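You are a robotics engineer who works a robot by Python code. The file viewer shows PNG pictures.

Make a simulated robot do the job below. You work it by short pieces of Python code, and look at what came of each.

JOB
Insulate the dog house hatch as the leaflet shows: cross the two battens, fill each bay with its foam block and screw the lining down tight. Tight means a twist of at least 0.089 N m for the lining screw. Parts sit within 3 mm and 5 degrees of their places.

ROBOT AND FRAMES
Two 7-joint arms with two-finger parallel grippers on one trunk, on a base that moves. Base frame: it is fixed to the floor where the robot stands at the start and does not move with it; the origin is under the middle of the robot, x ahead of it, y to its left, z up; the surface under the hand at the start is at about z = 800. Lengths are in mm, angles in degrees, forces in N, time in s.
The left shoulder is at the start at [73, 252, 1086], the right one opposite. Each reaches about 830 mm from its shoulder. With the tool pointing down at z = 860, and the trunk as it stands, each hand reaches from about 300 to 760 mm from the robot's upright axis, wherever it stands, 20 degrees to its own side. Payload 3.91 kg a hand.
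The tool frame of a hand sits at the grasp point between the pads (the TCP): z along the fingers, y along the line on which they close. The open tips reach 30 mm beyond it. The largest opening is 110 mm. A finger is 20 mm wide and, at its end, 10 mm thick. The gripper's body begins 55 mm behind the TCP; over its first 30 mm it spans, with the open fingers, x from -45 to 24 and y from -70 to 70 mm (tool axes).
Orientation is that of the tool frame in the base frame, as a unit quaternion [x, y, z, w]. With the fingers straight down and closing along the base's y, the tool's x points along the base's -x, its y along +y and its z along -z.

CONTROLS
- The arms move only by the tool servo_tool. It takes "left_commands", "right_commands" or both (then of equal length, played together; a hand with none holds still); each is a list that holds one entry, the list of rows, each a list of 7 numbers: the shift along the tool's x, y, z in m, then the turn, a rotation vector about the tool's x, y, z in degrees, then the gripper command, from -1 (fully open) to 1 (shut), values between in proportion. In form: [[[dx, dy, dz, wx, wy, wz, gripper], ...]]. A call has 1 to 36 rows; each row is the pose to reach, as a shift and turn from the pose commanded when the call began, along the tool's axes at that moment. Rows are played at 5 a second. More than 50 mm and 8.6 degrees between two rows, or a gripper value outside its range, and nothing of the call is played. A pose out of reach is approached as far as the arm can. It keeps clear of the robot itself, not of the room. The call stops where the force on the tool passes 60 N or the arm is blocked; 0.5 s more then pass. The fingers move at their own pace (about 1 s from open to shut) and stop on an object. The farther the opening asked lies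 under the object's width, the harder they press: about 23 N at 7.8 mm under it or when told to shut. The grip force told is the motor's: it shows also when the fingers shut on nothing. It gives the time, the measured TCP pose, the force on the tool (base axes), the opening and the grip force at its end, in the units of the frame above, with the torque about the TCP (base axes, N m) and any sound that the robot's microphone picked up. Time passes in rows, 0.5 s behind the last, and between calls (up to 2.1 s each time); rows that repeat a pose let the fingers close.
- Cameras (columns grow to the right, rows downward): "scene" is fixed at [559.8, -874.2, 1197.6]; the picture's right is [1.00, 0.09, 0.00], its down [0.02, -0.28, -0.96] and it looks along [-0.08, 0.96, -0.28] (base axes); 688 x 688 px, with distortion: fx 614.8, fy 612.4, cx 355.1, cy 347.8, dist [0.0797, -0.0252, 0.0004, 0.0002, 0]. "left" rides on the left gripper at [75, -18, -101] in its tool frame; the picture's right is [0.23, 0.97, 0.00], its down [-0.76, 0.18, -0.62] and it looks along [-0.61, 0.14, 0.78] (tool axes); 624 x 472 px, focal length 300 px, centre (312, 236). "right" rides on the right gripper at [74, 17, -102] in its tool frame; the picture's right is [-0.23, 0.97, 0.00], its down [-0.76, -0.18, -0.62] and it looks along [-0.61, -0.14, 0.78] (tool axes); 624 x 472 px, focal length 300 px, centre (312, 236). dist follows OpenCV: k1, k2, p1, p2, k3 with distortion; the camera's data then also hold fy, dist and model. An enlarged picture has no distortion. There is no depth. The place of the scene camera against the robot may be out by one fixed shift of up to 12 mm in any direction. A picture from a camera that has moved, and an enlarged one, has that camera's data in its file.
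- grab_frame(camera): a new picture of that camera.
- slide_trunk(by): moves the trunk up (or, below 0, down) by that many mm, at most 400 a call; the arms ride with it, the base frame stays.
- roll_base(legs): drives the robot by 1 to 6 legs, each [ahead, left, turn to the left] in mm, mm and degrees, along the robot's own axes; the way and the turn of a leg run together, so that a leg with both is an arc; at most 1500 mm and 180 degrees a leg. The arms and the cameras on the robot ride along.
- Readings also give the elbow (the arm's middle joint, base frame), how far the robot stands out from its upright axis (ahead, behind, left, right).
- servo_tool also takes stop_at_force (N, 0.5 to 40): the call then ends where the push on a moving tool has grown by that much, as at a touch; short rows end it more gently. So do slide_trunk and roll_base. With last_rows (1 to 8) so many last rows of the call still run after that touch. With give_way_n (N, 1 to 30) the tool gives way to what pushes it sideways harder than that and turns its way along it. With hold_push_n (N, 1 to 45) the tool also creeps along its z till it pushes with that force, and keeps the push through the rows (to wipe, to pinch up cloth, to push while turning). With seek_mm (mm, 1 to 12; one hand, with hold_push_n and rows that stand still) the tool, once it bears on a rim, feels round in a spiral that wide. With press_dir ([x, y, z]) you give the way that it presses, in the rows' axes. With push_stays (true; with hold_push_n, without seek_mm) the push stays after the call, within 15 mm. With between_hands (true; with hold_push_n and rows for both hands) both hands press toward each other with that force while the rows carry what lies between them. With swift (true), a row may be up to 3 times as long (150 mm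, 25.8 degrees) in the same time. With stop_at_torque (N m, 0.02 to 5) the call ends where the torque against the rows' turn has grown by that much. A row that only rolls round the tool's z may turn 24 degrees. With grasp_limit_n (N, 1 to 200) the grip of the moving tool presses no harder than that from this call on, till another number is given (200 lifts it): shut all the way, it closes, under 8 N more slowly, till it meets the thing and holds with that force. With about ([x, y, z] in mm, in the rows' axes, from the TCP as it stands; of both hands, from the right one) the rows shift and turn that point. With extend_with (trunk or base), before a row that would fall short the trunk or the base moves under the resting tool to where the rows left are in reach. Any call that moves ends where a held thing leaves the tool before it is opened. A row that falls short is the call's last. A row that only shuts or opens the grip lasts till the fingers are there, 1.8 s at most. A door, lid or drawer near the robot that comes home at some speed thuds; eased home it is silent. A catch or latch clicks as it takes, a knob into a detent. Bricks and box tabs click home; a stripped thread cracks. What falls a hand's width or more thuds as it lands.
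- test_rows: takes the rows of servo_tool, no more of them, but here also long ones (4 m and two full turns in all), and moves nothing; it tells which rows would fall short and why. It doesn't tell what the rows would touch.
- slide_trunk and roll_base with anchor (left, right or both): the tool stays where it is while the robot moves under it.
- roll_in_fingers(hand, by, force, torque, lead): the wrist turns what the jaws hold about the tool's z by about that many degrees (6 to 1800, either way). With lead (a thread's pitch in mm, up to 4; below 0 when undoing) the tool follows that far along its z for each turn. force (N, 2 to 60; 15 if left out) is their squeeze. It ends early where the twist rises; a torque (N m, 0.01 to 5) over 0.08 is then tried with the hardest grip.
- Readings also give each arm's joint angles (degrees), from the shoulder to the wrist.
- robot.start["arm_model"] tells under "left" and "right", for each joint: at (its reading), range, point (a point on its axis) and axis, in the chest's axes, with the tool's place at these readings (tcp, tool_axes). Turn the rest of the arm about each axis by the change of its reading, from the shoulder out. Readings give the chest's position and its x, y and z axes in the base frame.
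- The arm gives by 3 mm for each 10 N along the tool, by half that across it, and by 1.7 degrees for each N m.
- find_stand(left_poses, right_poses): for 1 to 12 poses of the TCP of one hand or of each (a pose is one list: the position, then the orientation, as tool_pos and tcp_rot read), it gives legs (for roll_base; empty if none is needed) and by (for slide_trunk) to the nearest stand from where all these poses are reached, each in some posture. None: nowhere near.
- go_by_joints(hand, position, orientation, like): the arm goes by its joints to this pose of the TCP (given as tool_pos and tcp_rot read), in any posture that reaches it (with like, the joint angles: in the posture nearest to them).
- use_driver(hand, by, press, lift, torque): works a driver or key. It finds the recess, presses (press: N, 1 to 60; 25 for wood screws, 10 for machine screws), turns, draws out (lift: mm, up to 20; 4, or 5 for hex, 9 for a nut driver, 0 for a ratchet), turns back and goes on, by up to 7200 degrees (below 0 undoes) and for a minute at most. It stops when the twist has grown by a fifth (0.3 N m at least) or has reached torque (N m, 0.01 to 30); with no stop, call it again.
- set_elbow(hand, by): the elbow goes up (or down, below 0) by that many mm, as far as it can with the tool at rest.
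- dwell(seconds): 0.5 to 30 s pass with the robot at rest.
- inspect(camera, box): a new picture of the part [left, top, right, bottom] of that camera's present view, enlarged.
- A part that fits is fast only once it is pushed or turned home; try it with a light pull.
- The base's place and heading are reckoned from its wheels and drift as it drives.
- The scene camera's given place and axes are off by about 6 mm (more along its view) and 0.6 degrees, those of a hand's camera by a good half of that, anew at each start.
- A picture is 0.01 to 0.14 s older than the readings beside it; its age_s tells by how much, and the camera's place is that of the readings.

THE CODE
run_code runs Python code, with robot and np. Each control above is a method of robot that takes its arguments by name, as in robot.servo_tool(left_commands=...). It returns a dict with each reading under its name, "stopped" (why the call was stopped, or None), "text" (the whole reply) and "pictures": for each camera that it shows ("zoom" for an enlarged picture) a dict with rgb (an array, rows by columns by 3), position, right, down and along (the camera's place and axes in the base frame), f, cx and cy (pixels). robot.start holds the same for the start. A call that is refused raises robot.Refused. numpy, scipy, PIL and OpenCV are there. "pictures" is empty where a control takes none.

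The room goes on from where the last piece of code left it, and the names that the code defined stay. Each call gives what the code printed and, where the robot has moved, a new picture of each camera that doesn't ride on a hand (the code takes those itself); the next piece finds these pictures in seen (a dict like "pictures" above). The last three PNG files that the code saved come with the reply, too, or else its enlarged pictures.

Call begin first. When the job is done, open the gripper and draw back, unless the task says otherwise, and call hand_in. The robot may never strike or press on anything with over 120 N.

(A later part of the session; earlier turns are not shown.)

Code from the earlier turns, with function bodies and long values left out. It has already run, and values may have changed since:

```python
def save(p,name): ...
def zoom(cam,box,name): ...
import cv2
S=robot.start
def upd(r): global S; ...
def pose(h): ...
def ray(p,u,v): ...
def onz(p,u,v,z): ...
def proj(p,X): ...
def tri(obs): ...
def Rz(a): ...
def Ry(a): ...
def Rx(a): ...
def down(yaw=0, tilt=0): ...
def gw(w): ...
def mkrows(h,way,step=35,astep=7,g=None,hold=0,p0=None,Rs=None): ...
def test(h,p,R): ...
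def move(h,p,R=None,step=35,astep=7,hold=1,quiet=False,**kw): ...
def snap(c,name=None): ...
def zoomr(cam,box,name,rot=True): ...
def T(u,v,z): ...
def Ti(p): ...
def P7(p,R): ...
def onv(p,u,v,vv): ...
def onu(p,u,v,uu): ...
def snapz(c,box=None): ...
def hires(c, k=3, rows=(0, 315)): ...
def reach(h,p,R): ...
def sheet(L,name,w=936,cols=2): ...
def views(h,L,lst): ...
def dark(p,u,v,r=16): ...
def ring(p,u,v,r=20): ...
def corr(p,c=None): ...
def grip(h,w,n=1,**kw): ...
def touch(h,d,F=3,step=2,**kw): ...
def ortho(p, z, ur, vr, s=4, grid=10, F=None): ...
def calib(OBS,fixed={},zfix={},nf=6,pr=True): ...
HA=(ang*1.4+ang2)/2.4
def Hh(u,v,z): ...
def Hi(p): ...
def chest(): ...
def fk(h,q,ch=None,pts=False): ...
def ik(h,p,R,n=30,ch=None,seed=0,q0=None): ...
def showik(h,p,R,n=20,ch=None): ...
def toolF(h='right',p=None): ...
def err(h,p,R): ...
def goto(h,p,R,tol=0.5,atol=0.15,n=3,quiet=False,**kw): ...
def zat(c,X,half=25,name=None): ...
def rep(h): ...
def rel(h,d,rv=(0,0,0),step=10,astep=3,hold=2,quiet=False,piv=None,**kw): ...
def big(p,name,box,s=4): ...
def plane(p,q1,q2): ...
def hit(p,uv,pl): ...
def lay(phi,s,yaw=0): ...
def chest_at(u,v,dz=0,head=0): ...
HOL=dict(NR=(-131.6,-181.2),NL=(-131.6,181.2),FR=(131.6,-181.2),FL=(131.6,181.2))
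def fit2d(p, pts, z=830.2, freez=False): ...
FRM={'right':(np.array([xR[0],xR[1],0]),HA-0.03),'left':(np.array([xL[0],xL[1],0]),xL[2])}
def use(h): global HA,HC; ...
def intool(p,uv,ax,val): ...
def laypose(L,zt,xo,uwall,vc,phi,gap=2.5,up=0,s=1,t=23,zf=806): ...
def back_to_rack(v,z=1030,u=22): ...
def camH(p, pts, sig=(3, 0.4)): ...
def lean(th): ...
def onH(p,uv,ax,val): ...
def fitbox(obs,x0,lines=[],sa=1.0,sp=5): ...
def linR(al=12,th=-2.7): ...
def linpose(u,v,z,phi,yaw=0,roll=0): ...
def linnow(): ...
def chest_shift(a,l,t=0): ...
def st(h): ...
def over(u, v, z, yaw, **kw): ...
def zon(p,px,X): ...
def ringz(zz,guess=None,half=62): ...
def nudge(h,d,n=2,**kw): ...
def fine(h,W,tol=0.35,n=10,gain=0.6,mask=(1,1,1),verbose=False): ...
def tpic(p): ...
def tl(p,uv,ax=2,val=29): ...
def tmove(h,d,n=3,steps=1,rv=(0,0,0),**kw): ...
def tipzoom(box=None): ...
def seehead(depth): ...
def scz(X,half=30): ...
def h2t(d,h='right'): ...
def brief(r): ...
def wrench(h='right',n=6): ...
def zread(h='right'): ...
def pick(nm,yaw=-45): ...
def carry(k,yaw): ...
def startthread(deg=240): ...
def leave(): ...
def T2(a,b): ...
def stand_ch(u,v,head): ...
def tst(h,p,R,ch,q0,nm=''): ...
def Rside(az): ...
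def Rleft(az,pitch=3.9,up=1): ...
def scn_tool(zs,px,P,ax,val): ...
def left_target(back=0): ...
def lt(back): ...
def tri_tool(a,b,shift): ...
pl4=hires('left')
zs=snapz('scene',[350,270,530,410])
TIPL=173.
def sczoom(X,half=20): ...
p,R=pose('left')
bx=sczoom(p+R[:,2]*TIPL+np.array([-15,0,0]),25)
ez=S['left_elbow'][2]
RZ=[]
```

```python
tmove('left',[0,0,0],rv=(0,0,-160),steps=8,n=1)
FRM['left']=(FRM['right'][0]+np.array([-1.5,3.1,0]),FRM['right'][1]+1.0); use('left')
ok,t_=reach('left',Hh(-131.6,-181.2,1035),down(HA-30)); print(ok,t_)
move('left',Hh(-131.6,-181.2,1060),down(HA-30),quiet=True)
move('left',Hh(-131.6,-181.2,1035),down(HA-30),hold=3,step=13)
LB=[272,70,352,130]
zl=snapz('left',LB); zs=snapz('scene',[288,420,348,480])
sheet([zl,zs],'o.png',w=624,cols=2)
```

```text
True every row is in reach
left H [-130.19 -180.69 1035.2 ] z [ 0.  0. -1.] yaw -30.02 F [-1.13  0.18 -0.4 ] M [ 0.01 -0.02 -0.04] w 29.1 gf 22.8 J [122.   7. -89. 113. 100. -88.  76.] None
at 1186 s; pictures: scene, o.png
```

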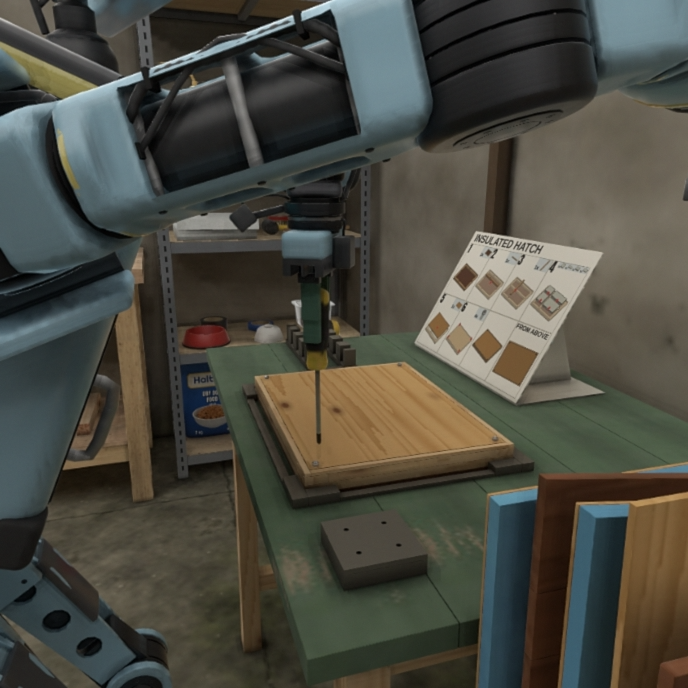

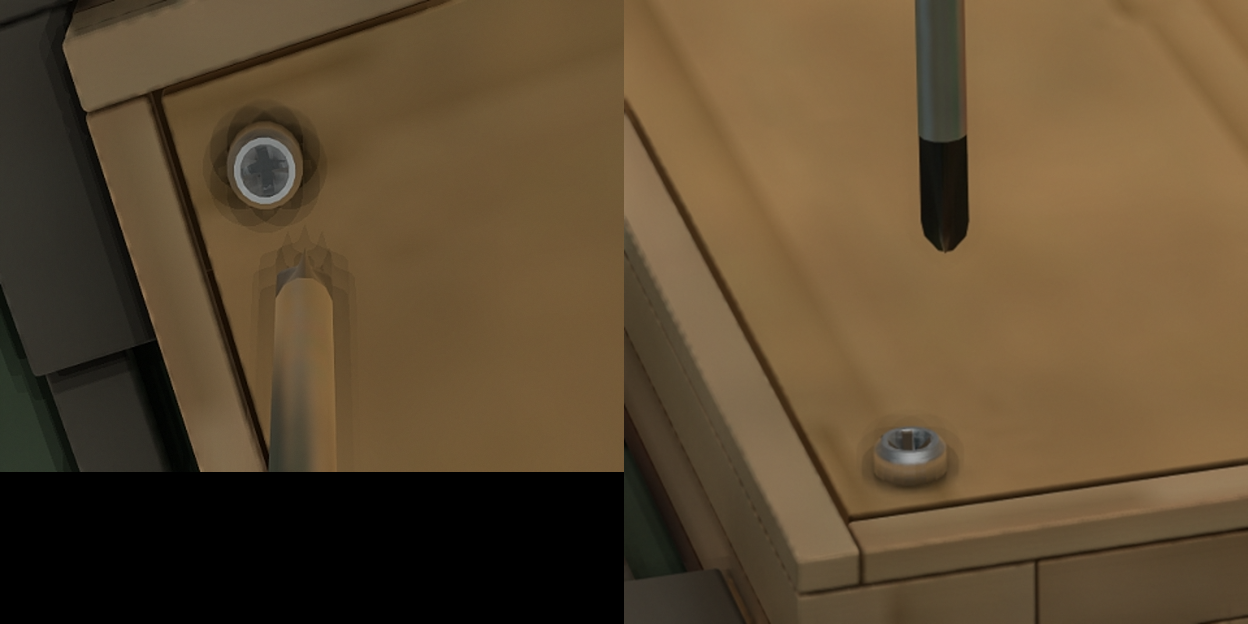

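```python
def reloff(zl,tipl,headl,zs,tips,heads):
    p,R=pose('left'); X=p+R[:,2]*TIPL
    rays=[]
    o,dt=ray(tpic(zl),*tipl); _,dh=ray(tpic(zl),*headl); L=(TIPL-o[2])/dt[2]
    rays.append((X-R@dt*L,R@dh))
    o,dt=ray(zs,*tips); _,dh=ray(zs,*heads); L=np.linalg.norm(X-o)
    rays.append((X-dt*L,dh))
    A=np.zeros((3,3)); B=np.zeros(3)
    for o,d in rays:
        M=np.eye(3)-np.outer(d,d); A+=M; B+=M@o
    W=np.linalg.solve(A,B); res=[np.linalg.norm(np.cross(W-o,d)) for o,d in rays]
    return R.T@(W-X),res,Hi(W)
k_=688/624
d,res,W=reloff(zl,(304,274),(264,170),zs,((945-624)*k_,252*k_),((909-624)*k_,440*k_)); print(d,res,W)
tmove('left',[d[0],d[1],d[2]-6],steps=4,n=3); rep('left')
zl=snapz('left',LB); zs=snapz('scene',[298,440,338,480])
sheet([zl,zs],'o.png',w=624,cols=2)
```

```text
[ 3.91 -5.68 23.3 ] [np.float64(0.3263688558030911), np.float64(0.32636885580310815)] [-136.42 -183.65  838.9 ]
left H [-137.02 -184.41 1017.4 ] z [ 0.  0. -1.] yaw -30.02 F [-0.08  0.8  -0.9 ] M [-0.04 -0.01  0.01] w 29.1 gf 22.9 J [121.   6. -91. 114.  97. -87.  78.] None
at 1188 s; pictures: scene, o.png
```

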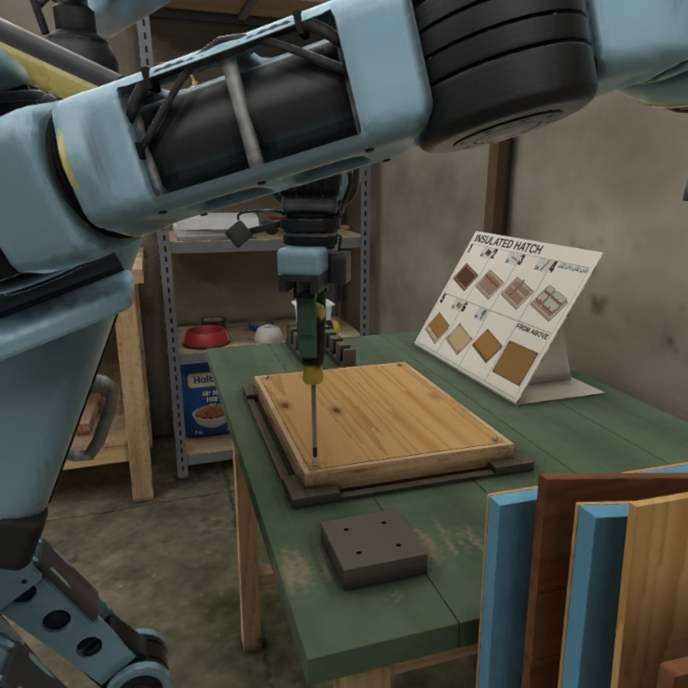

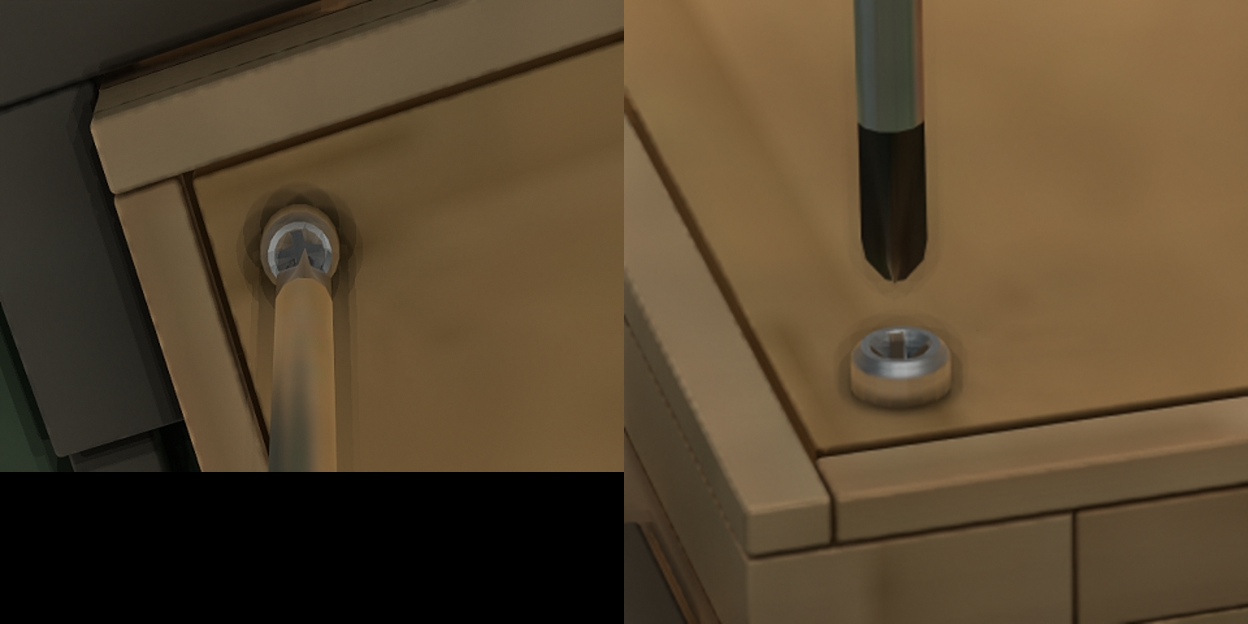

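```python
def briefL(r):
    print([l for l in r['text'].split('\n') if not l.startswith(('right','chest','trunk','robot x','stands'))])
r=robot.use_driver(hand='left',by=360,press=15,lift=4,torque=0.13); upd(r); briefL(r); rep('left')
zl=snapz('left',LB); zs=snapz('scene',[298,440,338,480])
sheet([zl,zs],'o.png',w=624,cols=2)
```

```text
['t: 1209.2', 'left_tool_pos: [461.0, -153.0, 1007.9]', 'left_tcp_rot: [0.838, 0.546, 0.006, 0.002]', 'left_wrist_force: [-0.3, 0.7, 0.3]', 'left_moment: [0.0, -0.02, 0.03]', 'left_width: 29.1', 'left_finger_force: 24.0', 'left_joint angles: [115.0, 6.3, -87.6, 114.7, 92.3, -91.6, -29.2]', 'left_elbow: [399.2, 151.4, 1187.4]', 'turned: 20.0', 'stopped: the twist has grown']
left H [-135.72 -183.46 1007.9 ] z [ 0.01 -0.   -1.  ] yaw -138.11 F [0.01 0.76 0.3 ] M [-0.01 -0.02  0.03] w 29.1 gf 24.0 J [115.   6. -88. 115.  92. -92. -29.] the twist has grown
at 1209 s; pictures: scene, o.png
```

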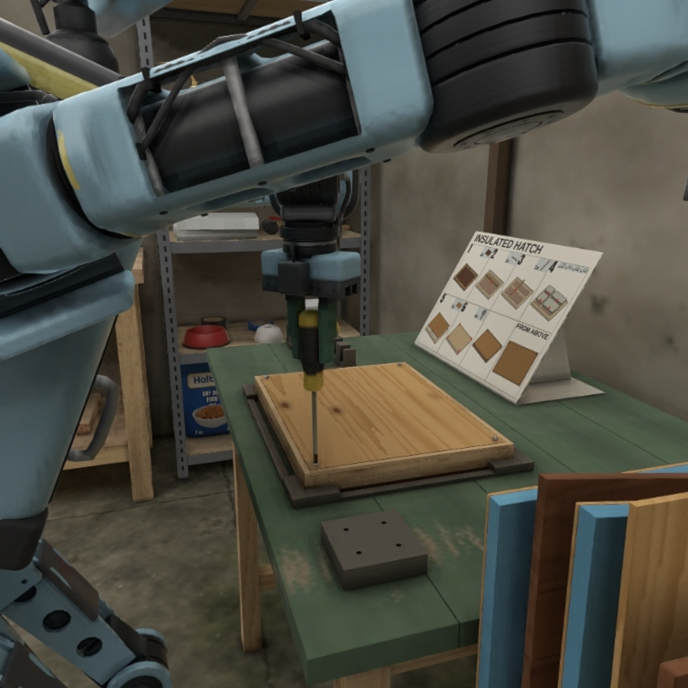

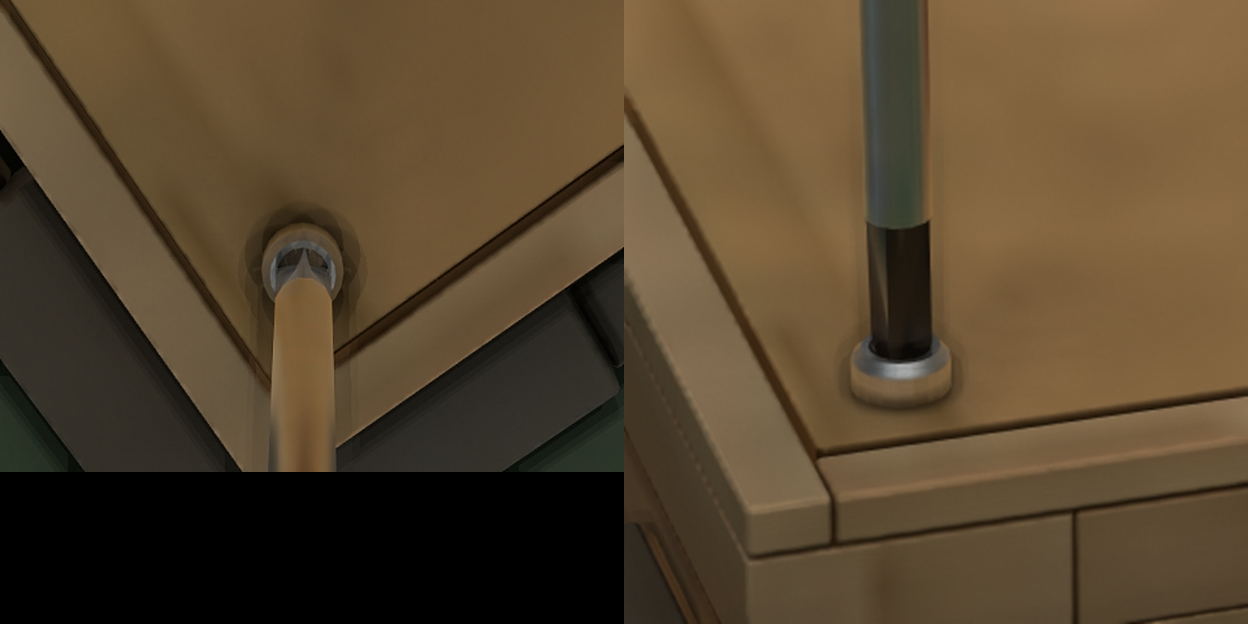

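```python
np.set_printoptions(precision=3,suppress=True)
def press_turn(deg,n=4,push=12,**kw):
    rows=[[0,0,0,0,0,deg*k/n,1] for k in range(1,n+1)]+[[0,0,0,0,0,deg,1]]*2
    r=robot.servo_tool(left_commands=[rows],hold_push_n=push,**kw); upd(r)
    if r['stopped']: print('  >>',r['stopped'])
    return r
print('free',wrench('left',6))
press_turn(0,n=8); print('pressed',wrench('left',6),S['left_joint angles'][6])
for k in range(6):
    r=press_turn(2,n=2,stop_at_torque=0.12); m0=r['left_moment'][2]
    F,M,sd=wrench('left',6); print(k,m0,F,M,S['left_joint angles'][6])
    if M[2]>0.105: break
zl=snapz('left',LB); zs=snapz('scene',[298,440,338,480])
sheet([zl,zs],'o.png',w=624,cols=2)
```

```text
free (array([-0.072,  0.063, -0.252]), array([-0.003, -0.015,  0.002]), array([0.009, 0.026, 0.023]))
pressed (array([-0.453,  0.588,  9.683]), array([0.083, 0.06 , 0.028]), array([0.024, 0.013, 0.022])) -29.2
0 0.04 [-0.518  0.328 11.7  ] [0.082 0.08  0.025] -31.2
1 0.0 [-0.645  0.42  11.812] [0.065 0.085 0.05 ] -33.0
  >> stopped in row 3 (left hand): the torque grew by the amount asked; the commanded pose is now the measured one
2 0.07 [ 0.045  0.11  -0.325] [ 0.002 -0.012  0.045] -34.8
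  >> stopped in row 3 (left hand): the torque grew by the amount asked; the commanded pose is now the measured one
3 0.05 [ 0.068 -0.13   0.067] [0.012 0.015 0.045] -35.2
  >> stopped in row 3 (left hand): the torque grew by the amount asked; the commanded pose is now the measured one
4 0.06 [-0.248 -0.052  0.012] [0.008 0.052 0.045] -36.4
  >> stopped in row 4 (left hand): the torque grew by the amount asked; the commanded pose is now the measured one
5 0.04 [-0.693 -0.113  0.017] [-0.02   0.107  0.025] -37.5
at 1243 s; pictures: scene, o.png
```

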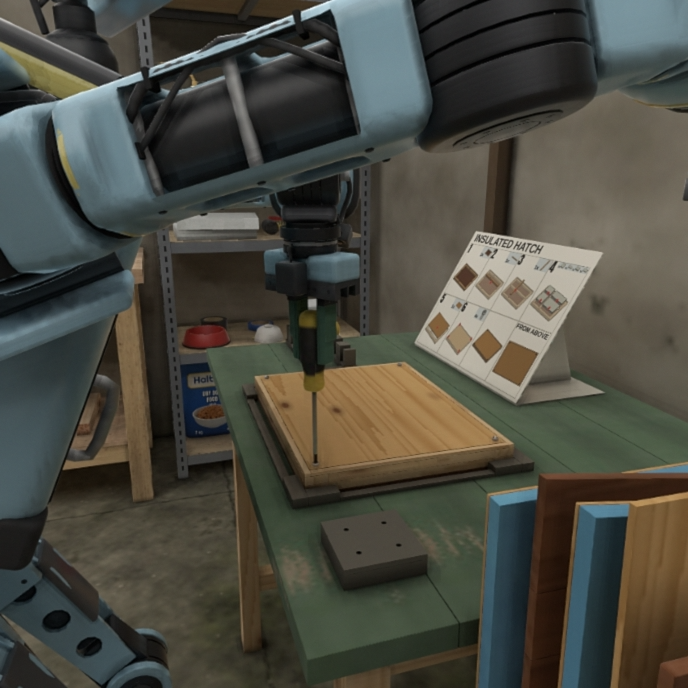

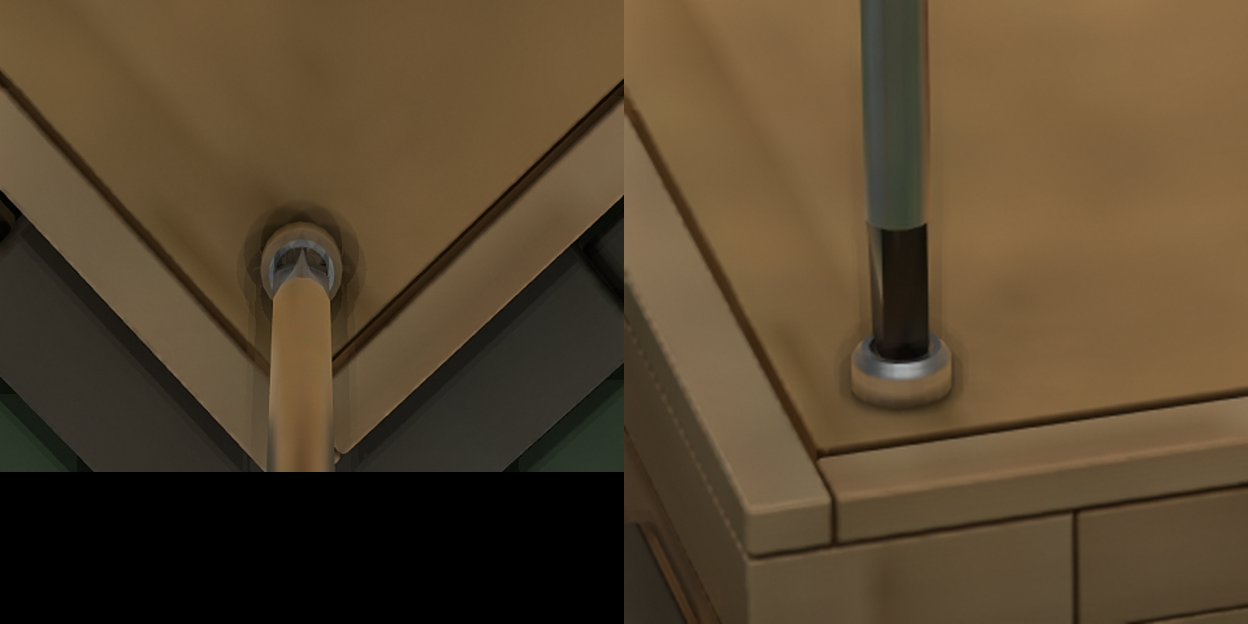

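```python
np.set_printoptions(precision=2,suppress=True)
tmove('left',[0,0,0],rv=(0,0,-2),n=1)
tmove('left',[0,0,-25],steps=8,n=2,stop_at_force=6); rep('left')
move('left',Hh(-136.5,-184,1036),down(HA-30),hold=2)
zl=snapz('left',LB); zs=snapz('scene',[298,440,338,480])
sheet([zl,zs],'o.png',w=624,cols=2)
```

```text
left H [-137.89 -184.13 1031.9 ] z [ 0.02  0.   -1.  ] yaw -144.18 F [-0.25  0.66 -1.  ] M [ 0.    0.01 -0.02] w 29.1 gf 22.5 J [117.   6. -85. 114.  95. -94. -35.] None
left H [-135.56 -185.29 1037.3 ] z [ 0.  0. -1.] yaw -30.24 F [ 0.28 -0.35 -1.6 ] M [ 0.01 -0.   -0.02] w 29.1 gf 22.9 J [121.   6. -88. 113.  99. -90.  77.] None
at 1250 s; pictures: scene, o.png
```

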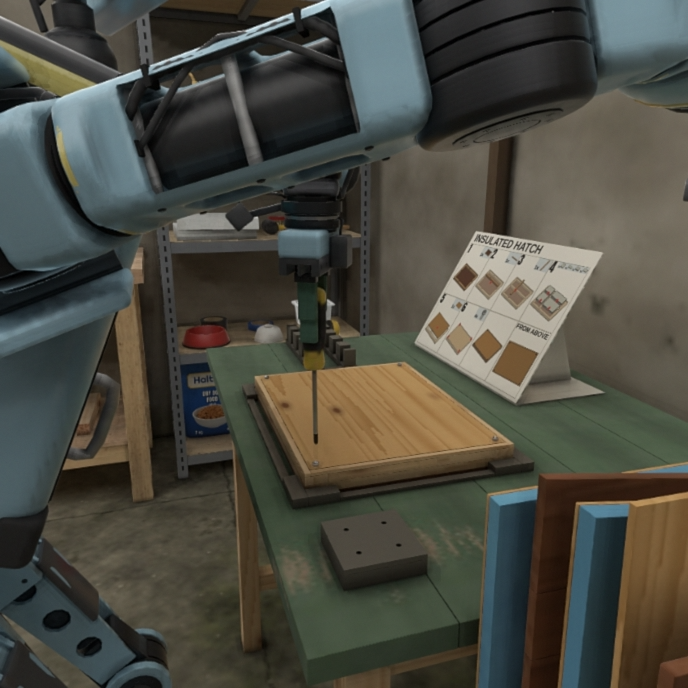

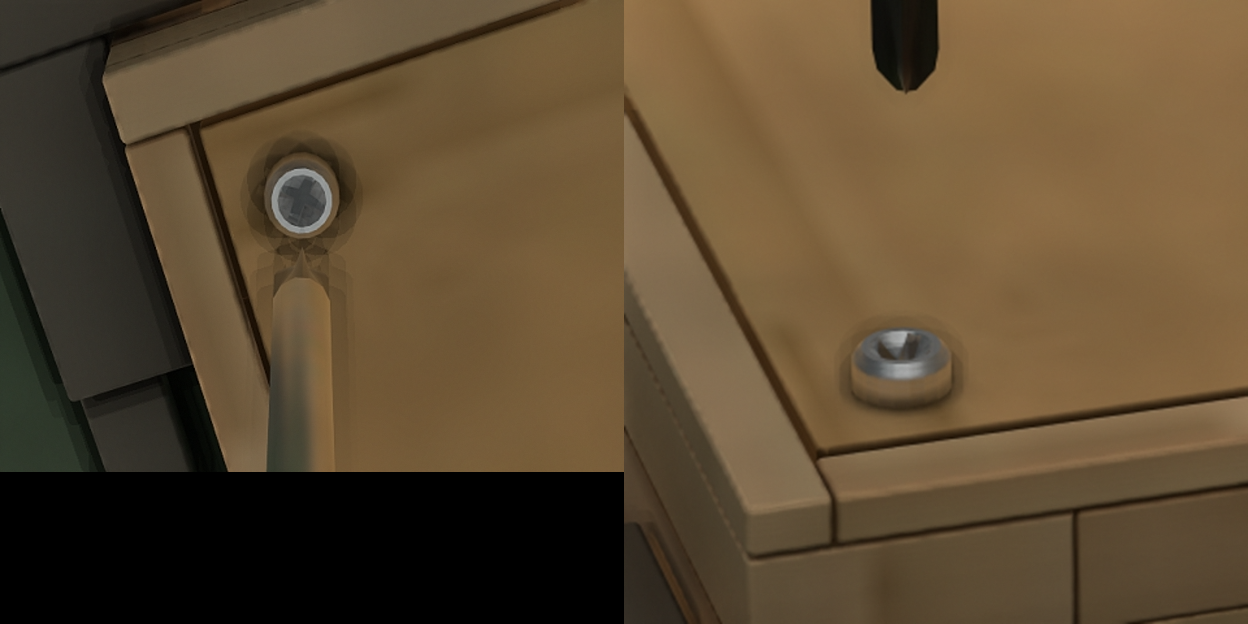

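```python
def ringl(zz,guess=(300,200),half=110):
    g=cv2.GaussianBlur(zz['rgb'][:,:,2].astype(np.float32),(0,0),1.0); best=None
    for a_ in (29,30,31,32,33):
        b_=a_*1.07; yy,xx=np.mgrid[-46:47,-46:47]; rr=np.sqrt((xx/a_)**2+(yy/b_)**2)
        k=((rr>0.82)&(rr<1.0)).astype(np.float32); k/=k.sum(); k2=((rr>1.08)&(rr<1.3)).astype(np.float32); k2/=k2.sum()
        c_=cv2.filter2D(g,-1,k-k2); x0,y0=guess; sub=c_[max(y0-half,0):y0+half,max(x0-half,0):x0+half]
        j=np.unravel_index(sub.argmax(),sub.shape)
        if best is None or sub.max()>best[0]: best=(float(sub.max()),int(j[1]+max(x0-half,0)),int(j[0]+max(y0-half,0)),a_)
    return best
print(ringl(zl))
SB=dict(NL=[247,352,287,392],FL=[378,340,418,380],NR=[298,440,338,480],FR=[476,412,516,452])
def approach(k,yaw,sh=(-4.8,-3)):
    use('left'); u,v=HOL[k]; u+=sh[0]; v+=sh[1]
    p,R=pose('left')
    if p[2]<1050: tmove('left',[0,0,p[2]-1058],steps=2,n=1)
    ok,t_=reach('left',Hh(u,v,1058),down(HA+yaw)); assert ok,t_
    move('left',Hh(u,v,1058),down(HA+yaw),quiet=True)
    move('left',Hh(u,v,1035),down(HA+yaw),hold=3,step=13); print('elbow',Hi(np.array(S['left_elbow'])))
    z0=snapz('left',LB); b_=ringl(z0,half=150); dep=zread('left')-838.9
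    d=tl(z0,b_[1:3],2,dep)-tl(z0,(302,274),2,TIPL); print(b_,d)
    assert b_[0]>20 and np.linalg.norm(d[:2])<20
    tmove('left',[d[0],d[1],d[2]-6.5],steps=4,n=3,stop_at_force=3); rep('left')
    zl=snapz('left',LB); zs=snapz('scene',SB[k])
    sheet([z0,zl,zs],'o.png',w=624,cols=3); return zl,zs
zl,zs=approach('FL',10)
```

```text
(90.7398910522461, 301, 201, 30)
left H [ 127.44  178.76 1035.9 ] z [ 0. -0. -1.] yaw 10.16 F [ 0.02  0.54 -0.9 ] M [0.   0.   0.01] w 29.1 gf 23.2 J [121.  45. -93.  78.  95. -93.  44.] None
elbow [-145.62  323.69 1203.8 ]
(70.27327728271484, 262, 213, 30) [-0.59 -4.74 24.  ]
left H [ 129.58  174.5  1017.2 ] z [ 0. -0. -1.] yaw 10.05 F [-0.11  0.49 -0.7 ] M [-0.    0.02 -0.01] w 29.1 gf 23.6 J [119.  44. -93.  78.  94. -92.  44.] None
at 1256 s; pictures: scene, o.png
```

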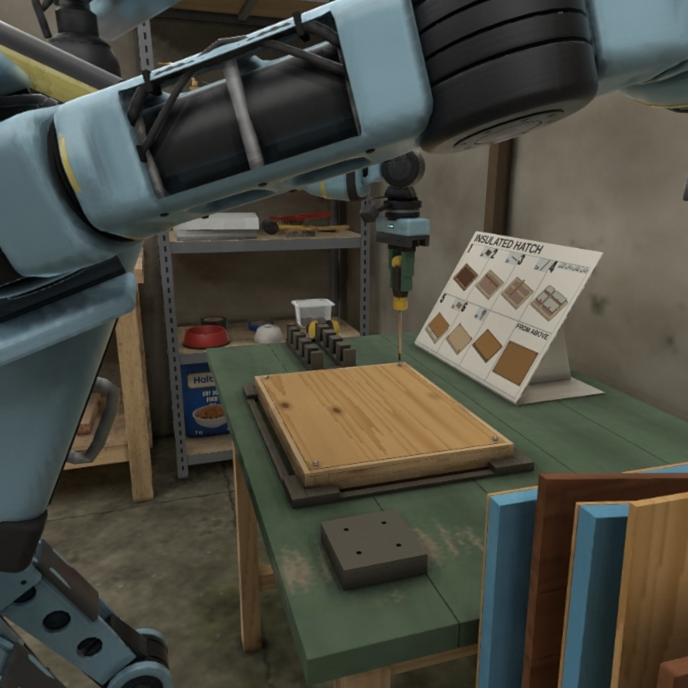

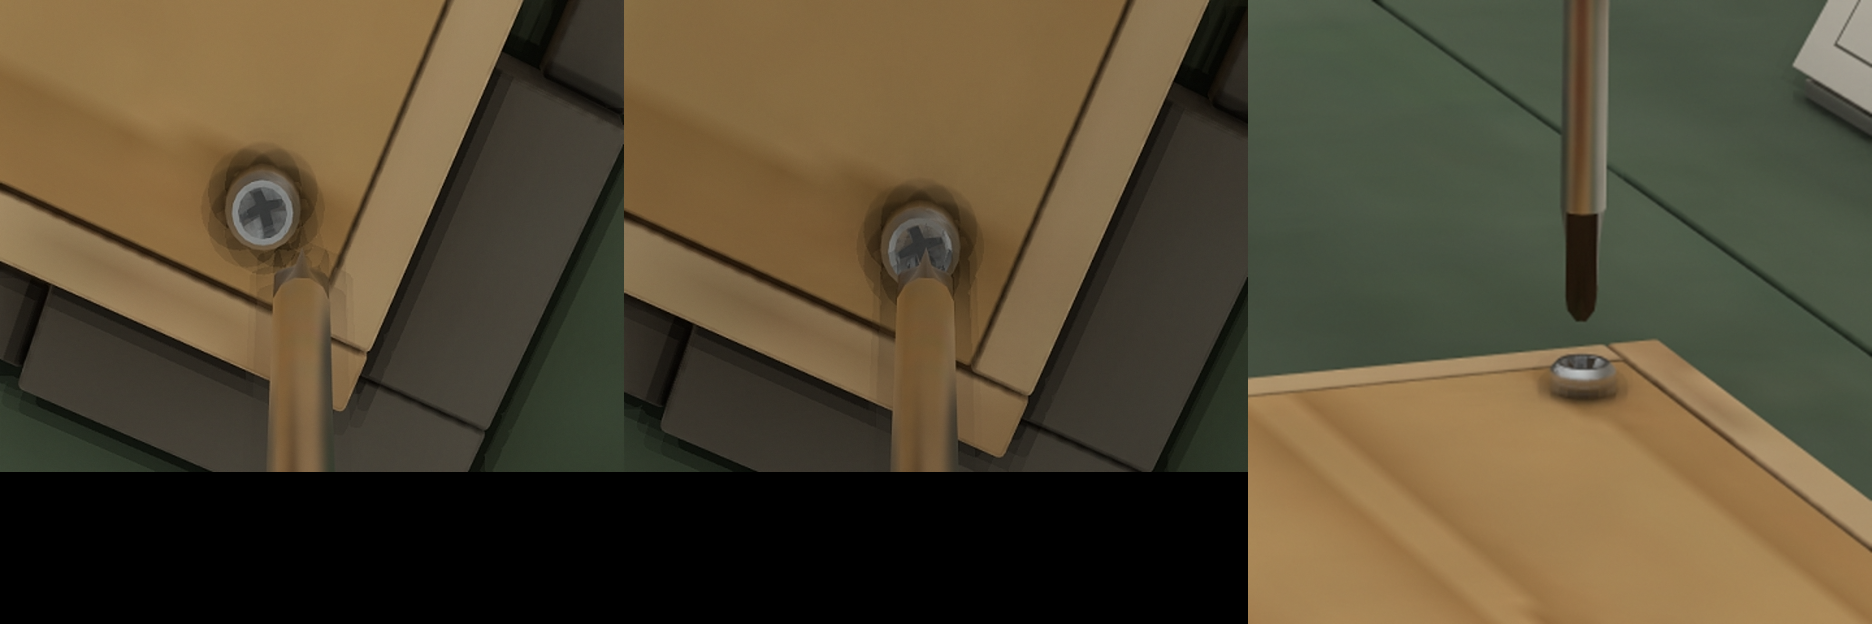

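```python
def tighten(k):
    r=robot.use_driver(hand='left',by=360,press=15,lift=4,torque=0.13); upd(r)
    print([l for l in r['text'].split('\n') if not l.startswith(('right','chest','trunk','robot x','stands','left_'))]); rep('left')
    za=snapz('left',LB); zb=snapz('scene',SB[k])
    if r['stopped'] and 'twist' in r['stopped']:
        press_turn(0,n=8); j0=S['left_joint angles'][6]; hits=0
        for i in range(5):
            r=press_turn(3,n=3,stop_at_torque=0.12)
            print(i,r['left_moment'][2],round(S['left_joint angles'][6]-j0,1),[v for kk,v in r.items() if 'sound' in kk])
            hits=hits+1 if r['stopped'] else 0
            if hits>=2: break
    zc=snapz('scene',SB[k])
    sheet([za,zb,zc],'o.png',w=624,cols=3)
tighten('FL')
```

```text
['t: 1277.8', 'turned: 20.0', 'stopped: the twist has grown']
left H [ 129.54  175.4  1008.6 ] z [ 0.01  0.   -1.  ] yaw -89.12 F [-0.65 -0.47  0.9 ] M [ 0.04  0.07 -0.01] w 29.1 gf 23.3 J [114.  45. -86.  79.  89. -94. -54.] the twist has grown
  >> stopped in row 4 (left hand): the torque grew by the amount asked; the commanded pose is now the measured one
0 0.05 -2.5 []
  >> stopped in row 4 (left hand): the torque grew by the amount asked; the commanded pose is now the measured one
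1 0.0 -4.4 []
at 1283 s; pictures: scene, o.png
```

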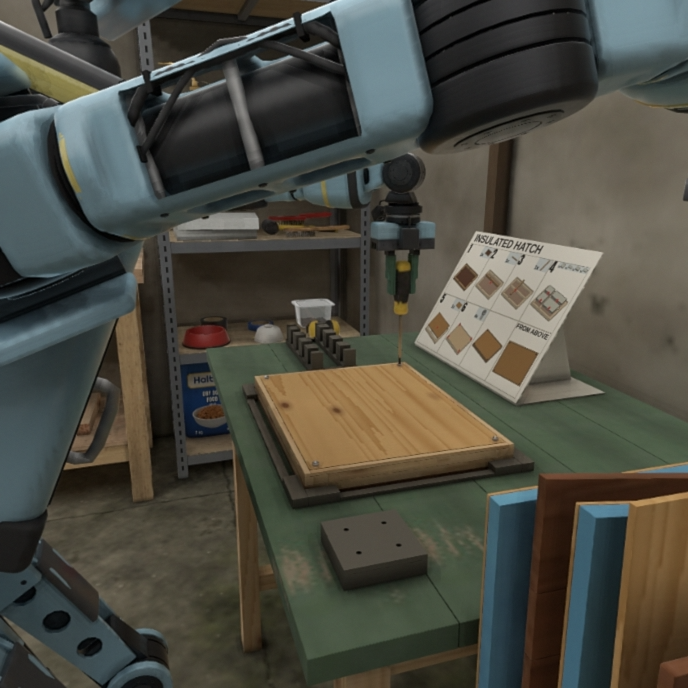

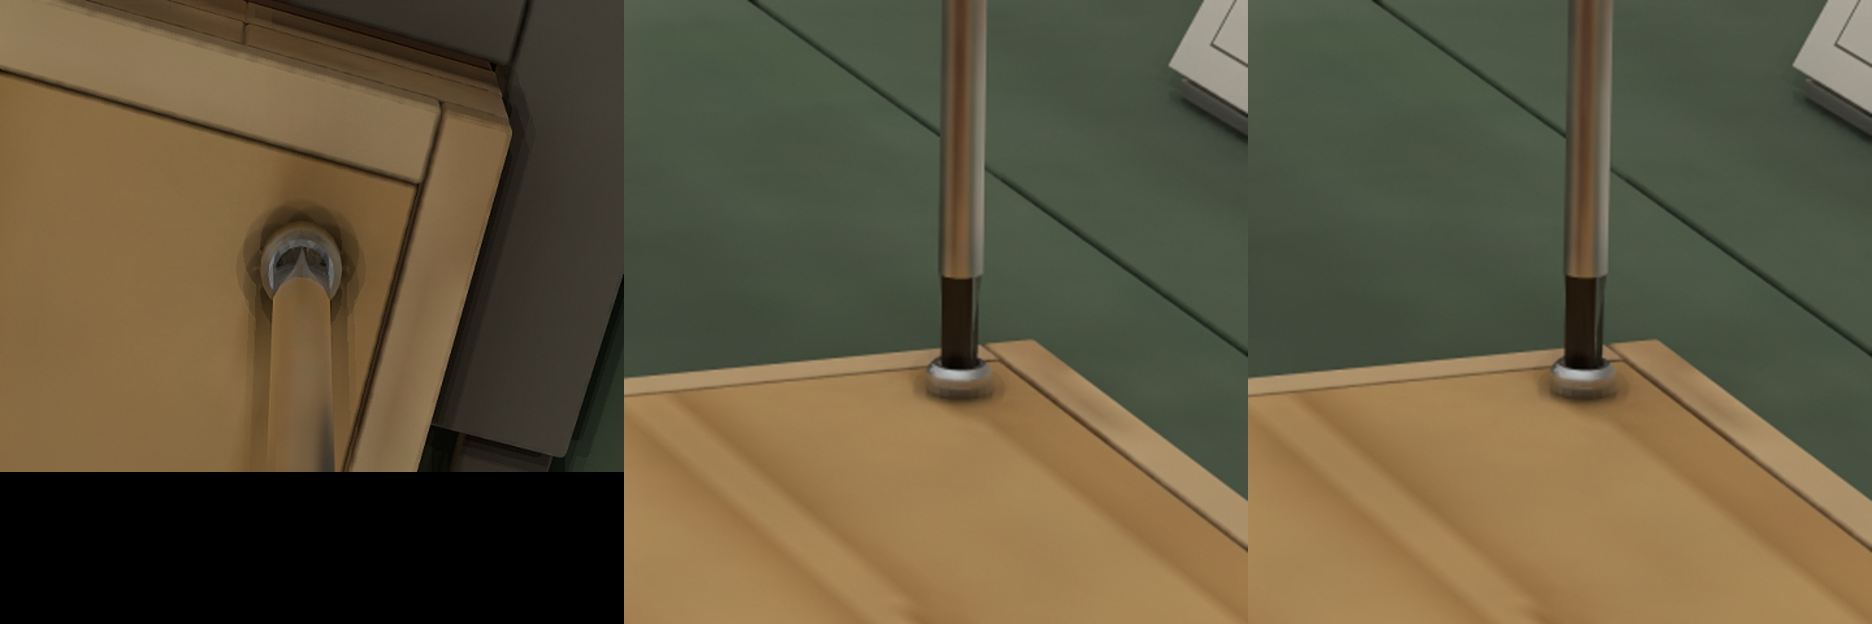

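```python
j0=S['left_joint angles'][6]
press_turn(0,n=5)
for i in range(3):
    r=press_turn(3,n=3,stop_at_torque=0.14); print(i,r['left_moment'][2],round(S['left_joint angles'][6]-j0,1),[v for kk,v in r.items() if 'sound' in kk])
    if r['stopped']: break
def pullout(k,yaw):
    tmove('left',[0,0,0],rv=(0,0,-2),n=1)
    tmove('left',[0,0,-26],steps=8,n=2,stop_at_force=6)
    p,R=pose('left'); t_=p+R[:,2]*TIPL
    move('left',np.r_[t_[:2],1036],down(HA+yaw),hold=2)
    z=snapz('left',LB); save(z,'after.png')
pullout('FL',10)
zl,zs=approach('FR',0)
```

```text
>> stopped in row 4 (left hand): the torque grew by the amount asked; the commanded pose is now the measured one
0 0.05 -1.8 []
left H [ 132.02  175.05 1037.6 ] z [-0.  0. -1.] yaw 10.16 F [-0.72  0.11 -0.5 ] M [ 0.03  0.01 -0.02] w 29.1 gf 23.1 J [114.  43. -83.  76.  89. -98.  44.] None
left H [ 128.72 -185.06 1035.6 ] z [-0.01  0.   -1.  ] yaw -0.05 F [-0.23  0.21 -0.8 ] M [ 0.01 -0.    0.  ] w 29.1 gf 22.6 J [115.  -7. -84.  46.  88. -96.  53.] None
elbow [ -75.03   40.28 1191.8 ]
(64.99649047851562, 282, 192, 30) [ 2.31 -2.94 23.7 ]
left H [ 124.95 -189.29 1020.  ] z [-0.01  0.   -1.  ] yaw -0.05 F [ 0.03  0.31 -1.1 ] M [ 0.01 -0.01 -0.01] w 29.1 gf 22.6 J [114.  -7. -84.  47.  87. -95.  54.] None
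at 1298 s; pictures: scene, after.png, o.png
```

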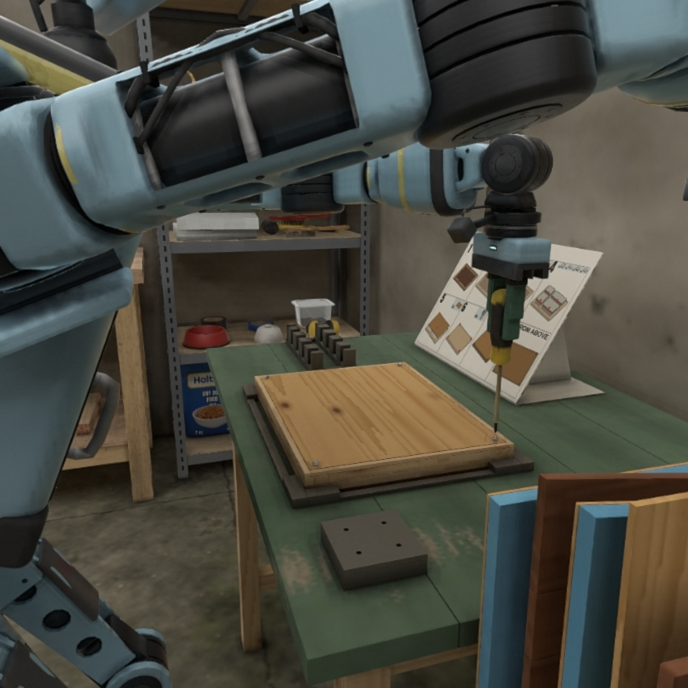

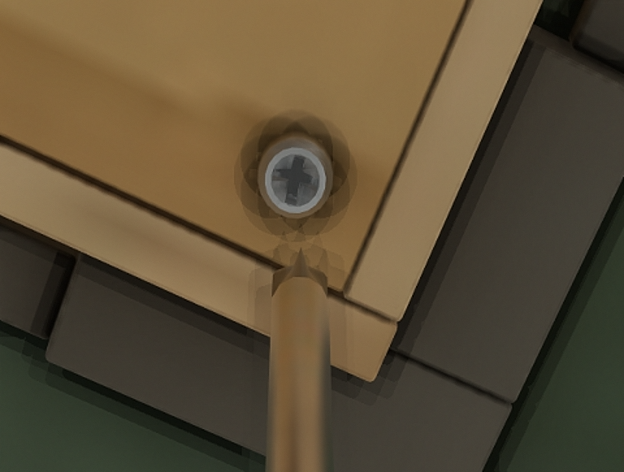

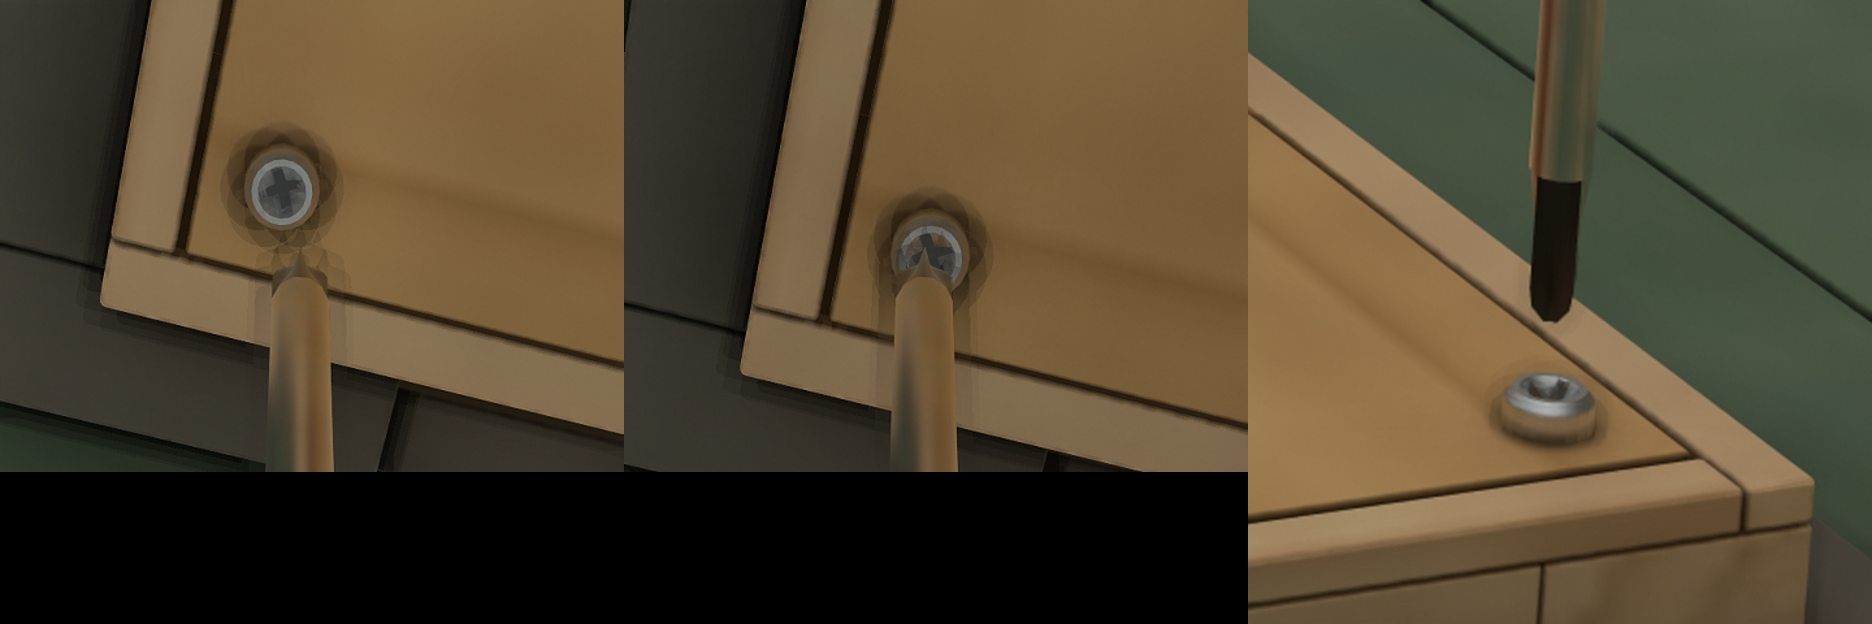

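```python
tmove('left',[-0.3,0.5,0],n=2)
tighten('FR')
def margin():
    j0=S['left_joint angles'][6]; press_turn(0,n=5)
    for i in range(3):
        r=press_turn(3,n=3,stop_at_torque=0.14); print('m',i,r['left_moment'][2],round(S['left_joint angles'][6]-j0,1),[v for kk,v in r.items() if 'sound' in kk])
        if r['stopped']: break
```

```text
['t: 1320.3', 'turned: 20.0', 'stopped: the twist has grown']
left H [ 126.23 -188.88 1007.  ] z [ 0.    0.02 -1.  ] yaw -107.48 F [-1.08  1.25 -1.4 ] M [ 0.09  0.1  -0.02] w 29.1 gf 23.0 J [111.  -7. -81.  48.  82. -96. -53.] the twist has grown
  >> stopped in row 4 (left hand): the torque grew by the amount asked; the commanded pose is now the measured one
0 0.02 -2.4 []
  >> stopped in row 4 (left hand): the torque grew by the amount asked; the commanded pose is now the measured one
1 0.02 -4.7 []
at 1325 s; pictures: scene, o.png
```

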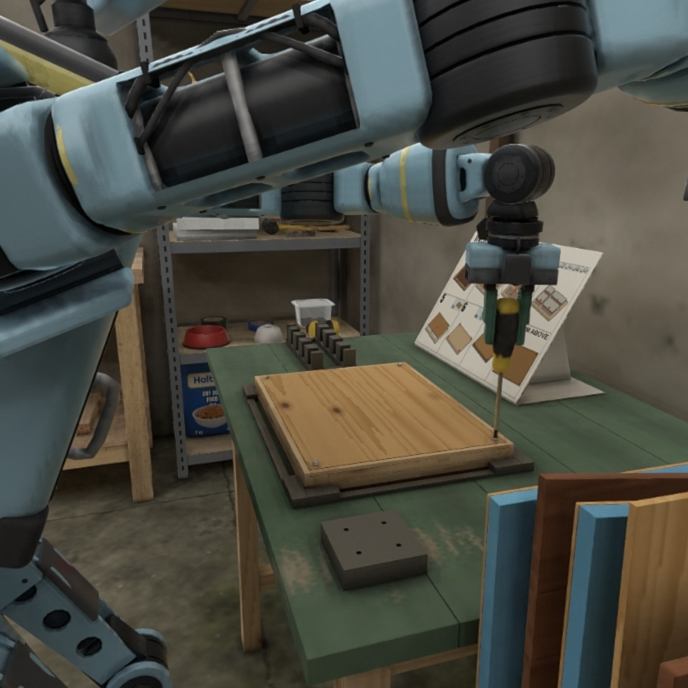

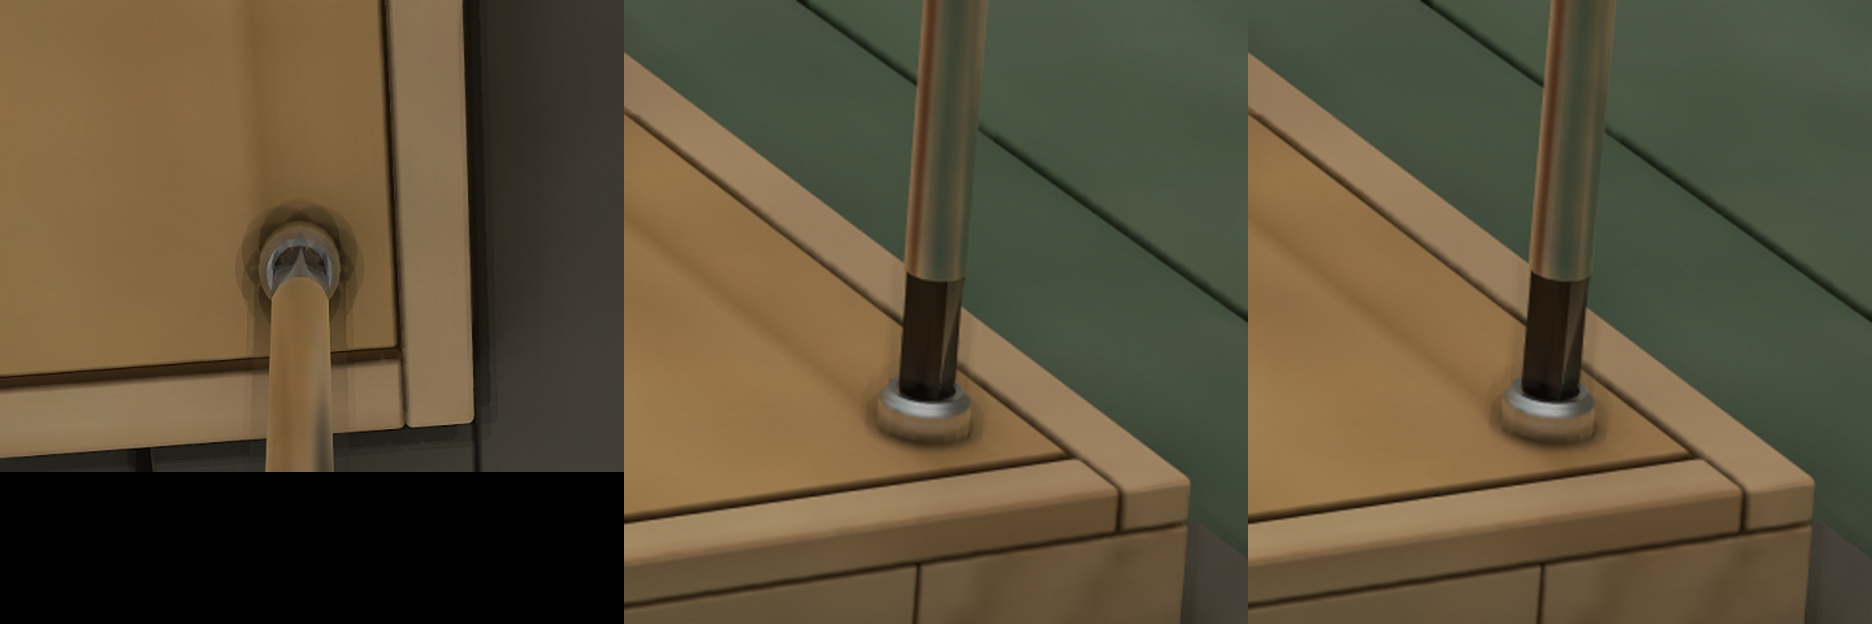

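```python
margin()
pullout('FR',0)
zl,zs=approach('NL',10,sh=(-4,-6))
```

```text
m 0 0.04 -2.4 []
m 1 0.05 -6.0 []
m 2 0.08 -9.0 []
left H [ 128.14 -187.32 1035.3 ] z [ 0.01  0.   -1.  ] yaw 0.20 F [-0.09  0.04 -1.8 ] M [ 0.   -0.04 -0.01] w 29.1 gf 22.8 J [ 111.   -7.  -74.   48.   78. -100.   54.] None
left H [-133.59  174.54 1036.8 ] z [-0.    0.01 -1.  ] yaw 10.01 F [ 0.57 -0.92 -1.1 ] M [ 0.    0.   -0.01] w 29.1 gf 22.7 J [108.  77. -74. 139.  98. -98.  73.] None
elbow [-298.35  432.09 1179.5 ]
(80.72438049316406, 304, 232, 30) [-1.74  0.72 24.9 ]
left H [-132.85  176.18 1019.4 ] z [-0.    0.01 -1.  ] yaw 10.05 F [ 0.82 -0.37 -0.8 ] M [0.   0.01 0.02] w 29.1 gf 22.7 J [106.  77. -76. 139.  95. -96.  73.] None
at 1345 s; pictures: scene, after.png, o.png
```

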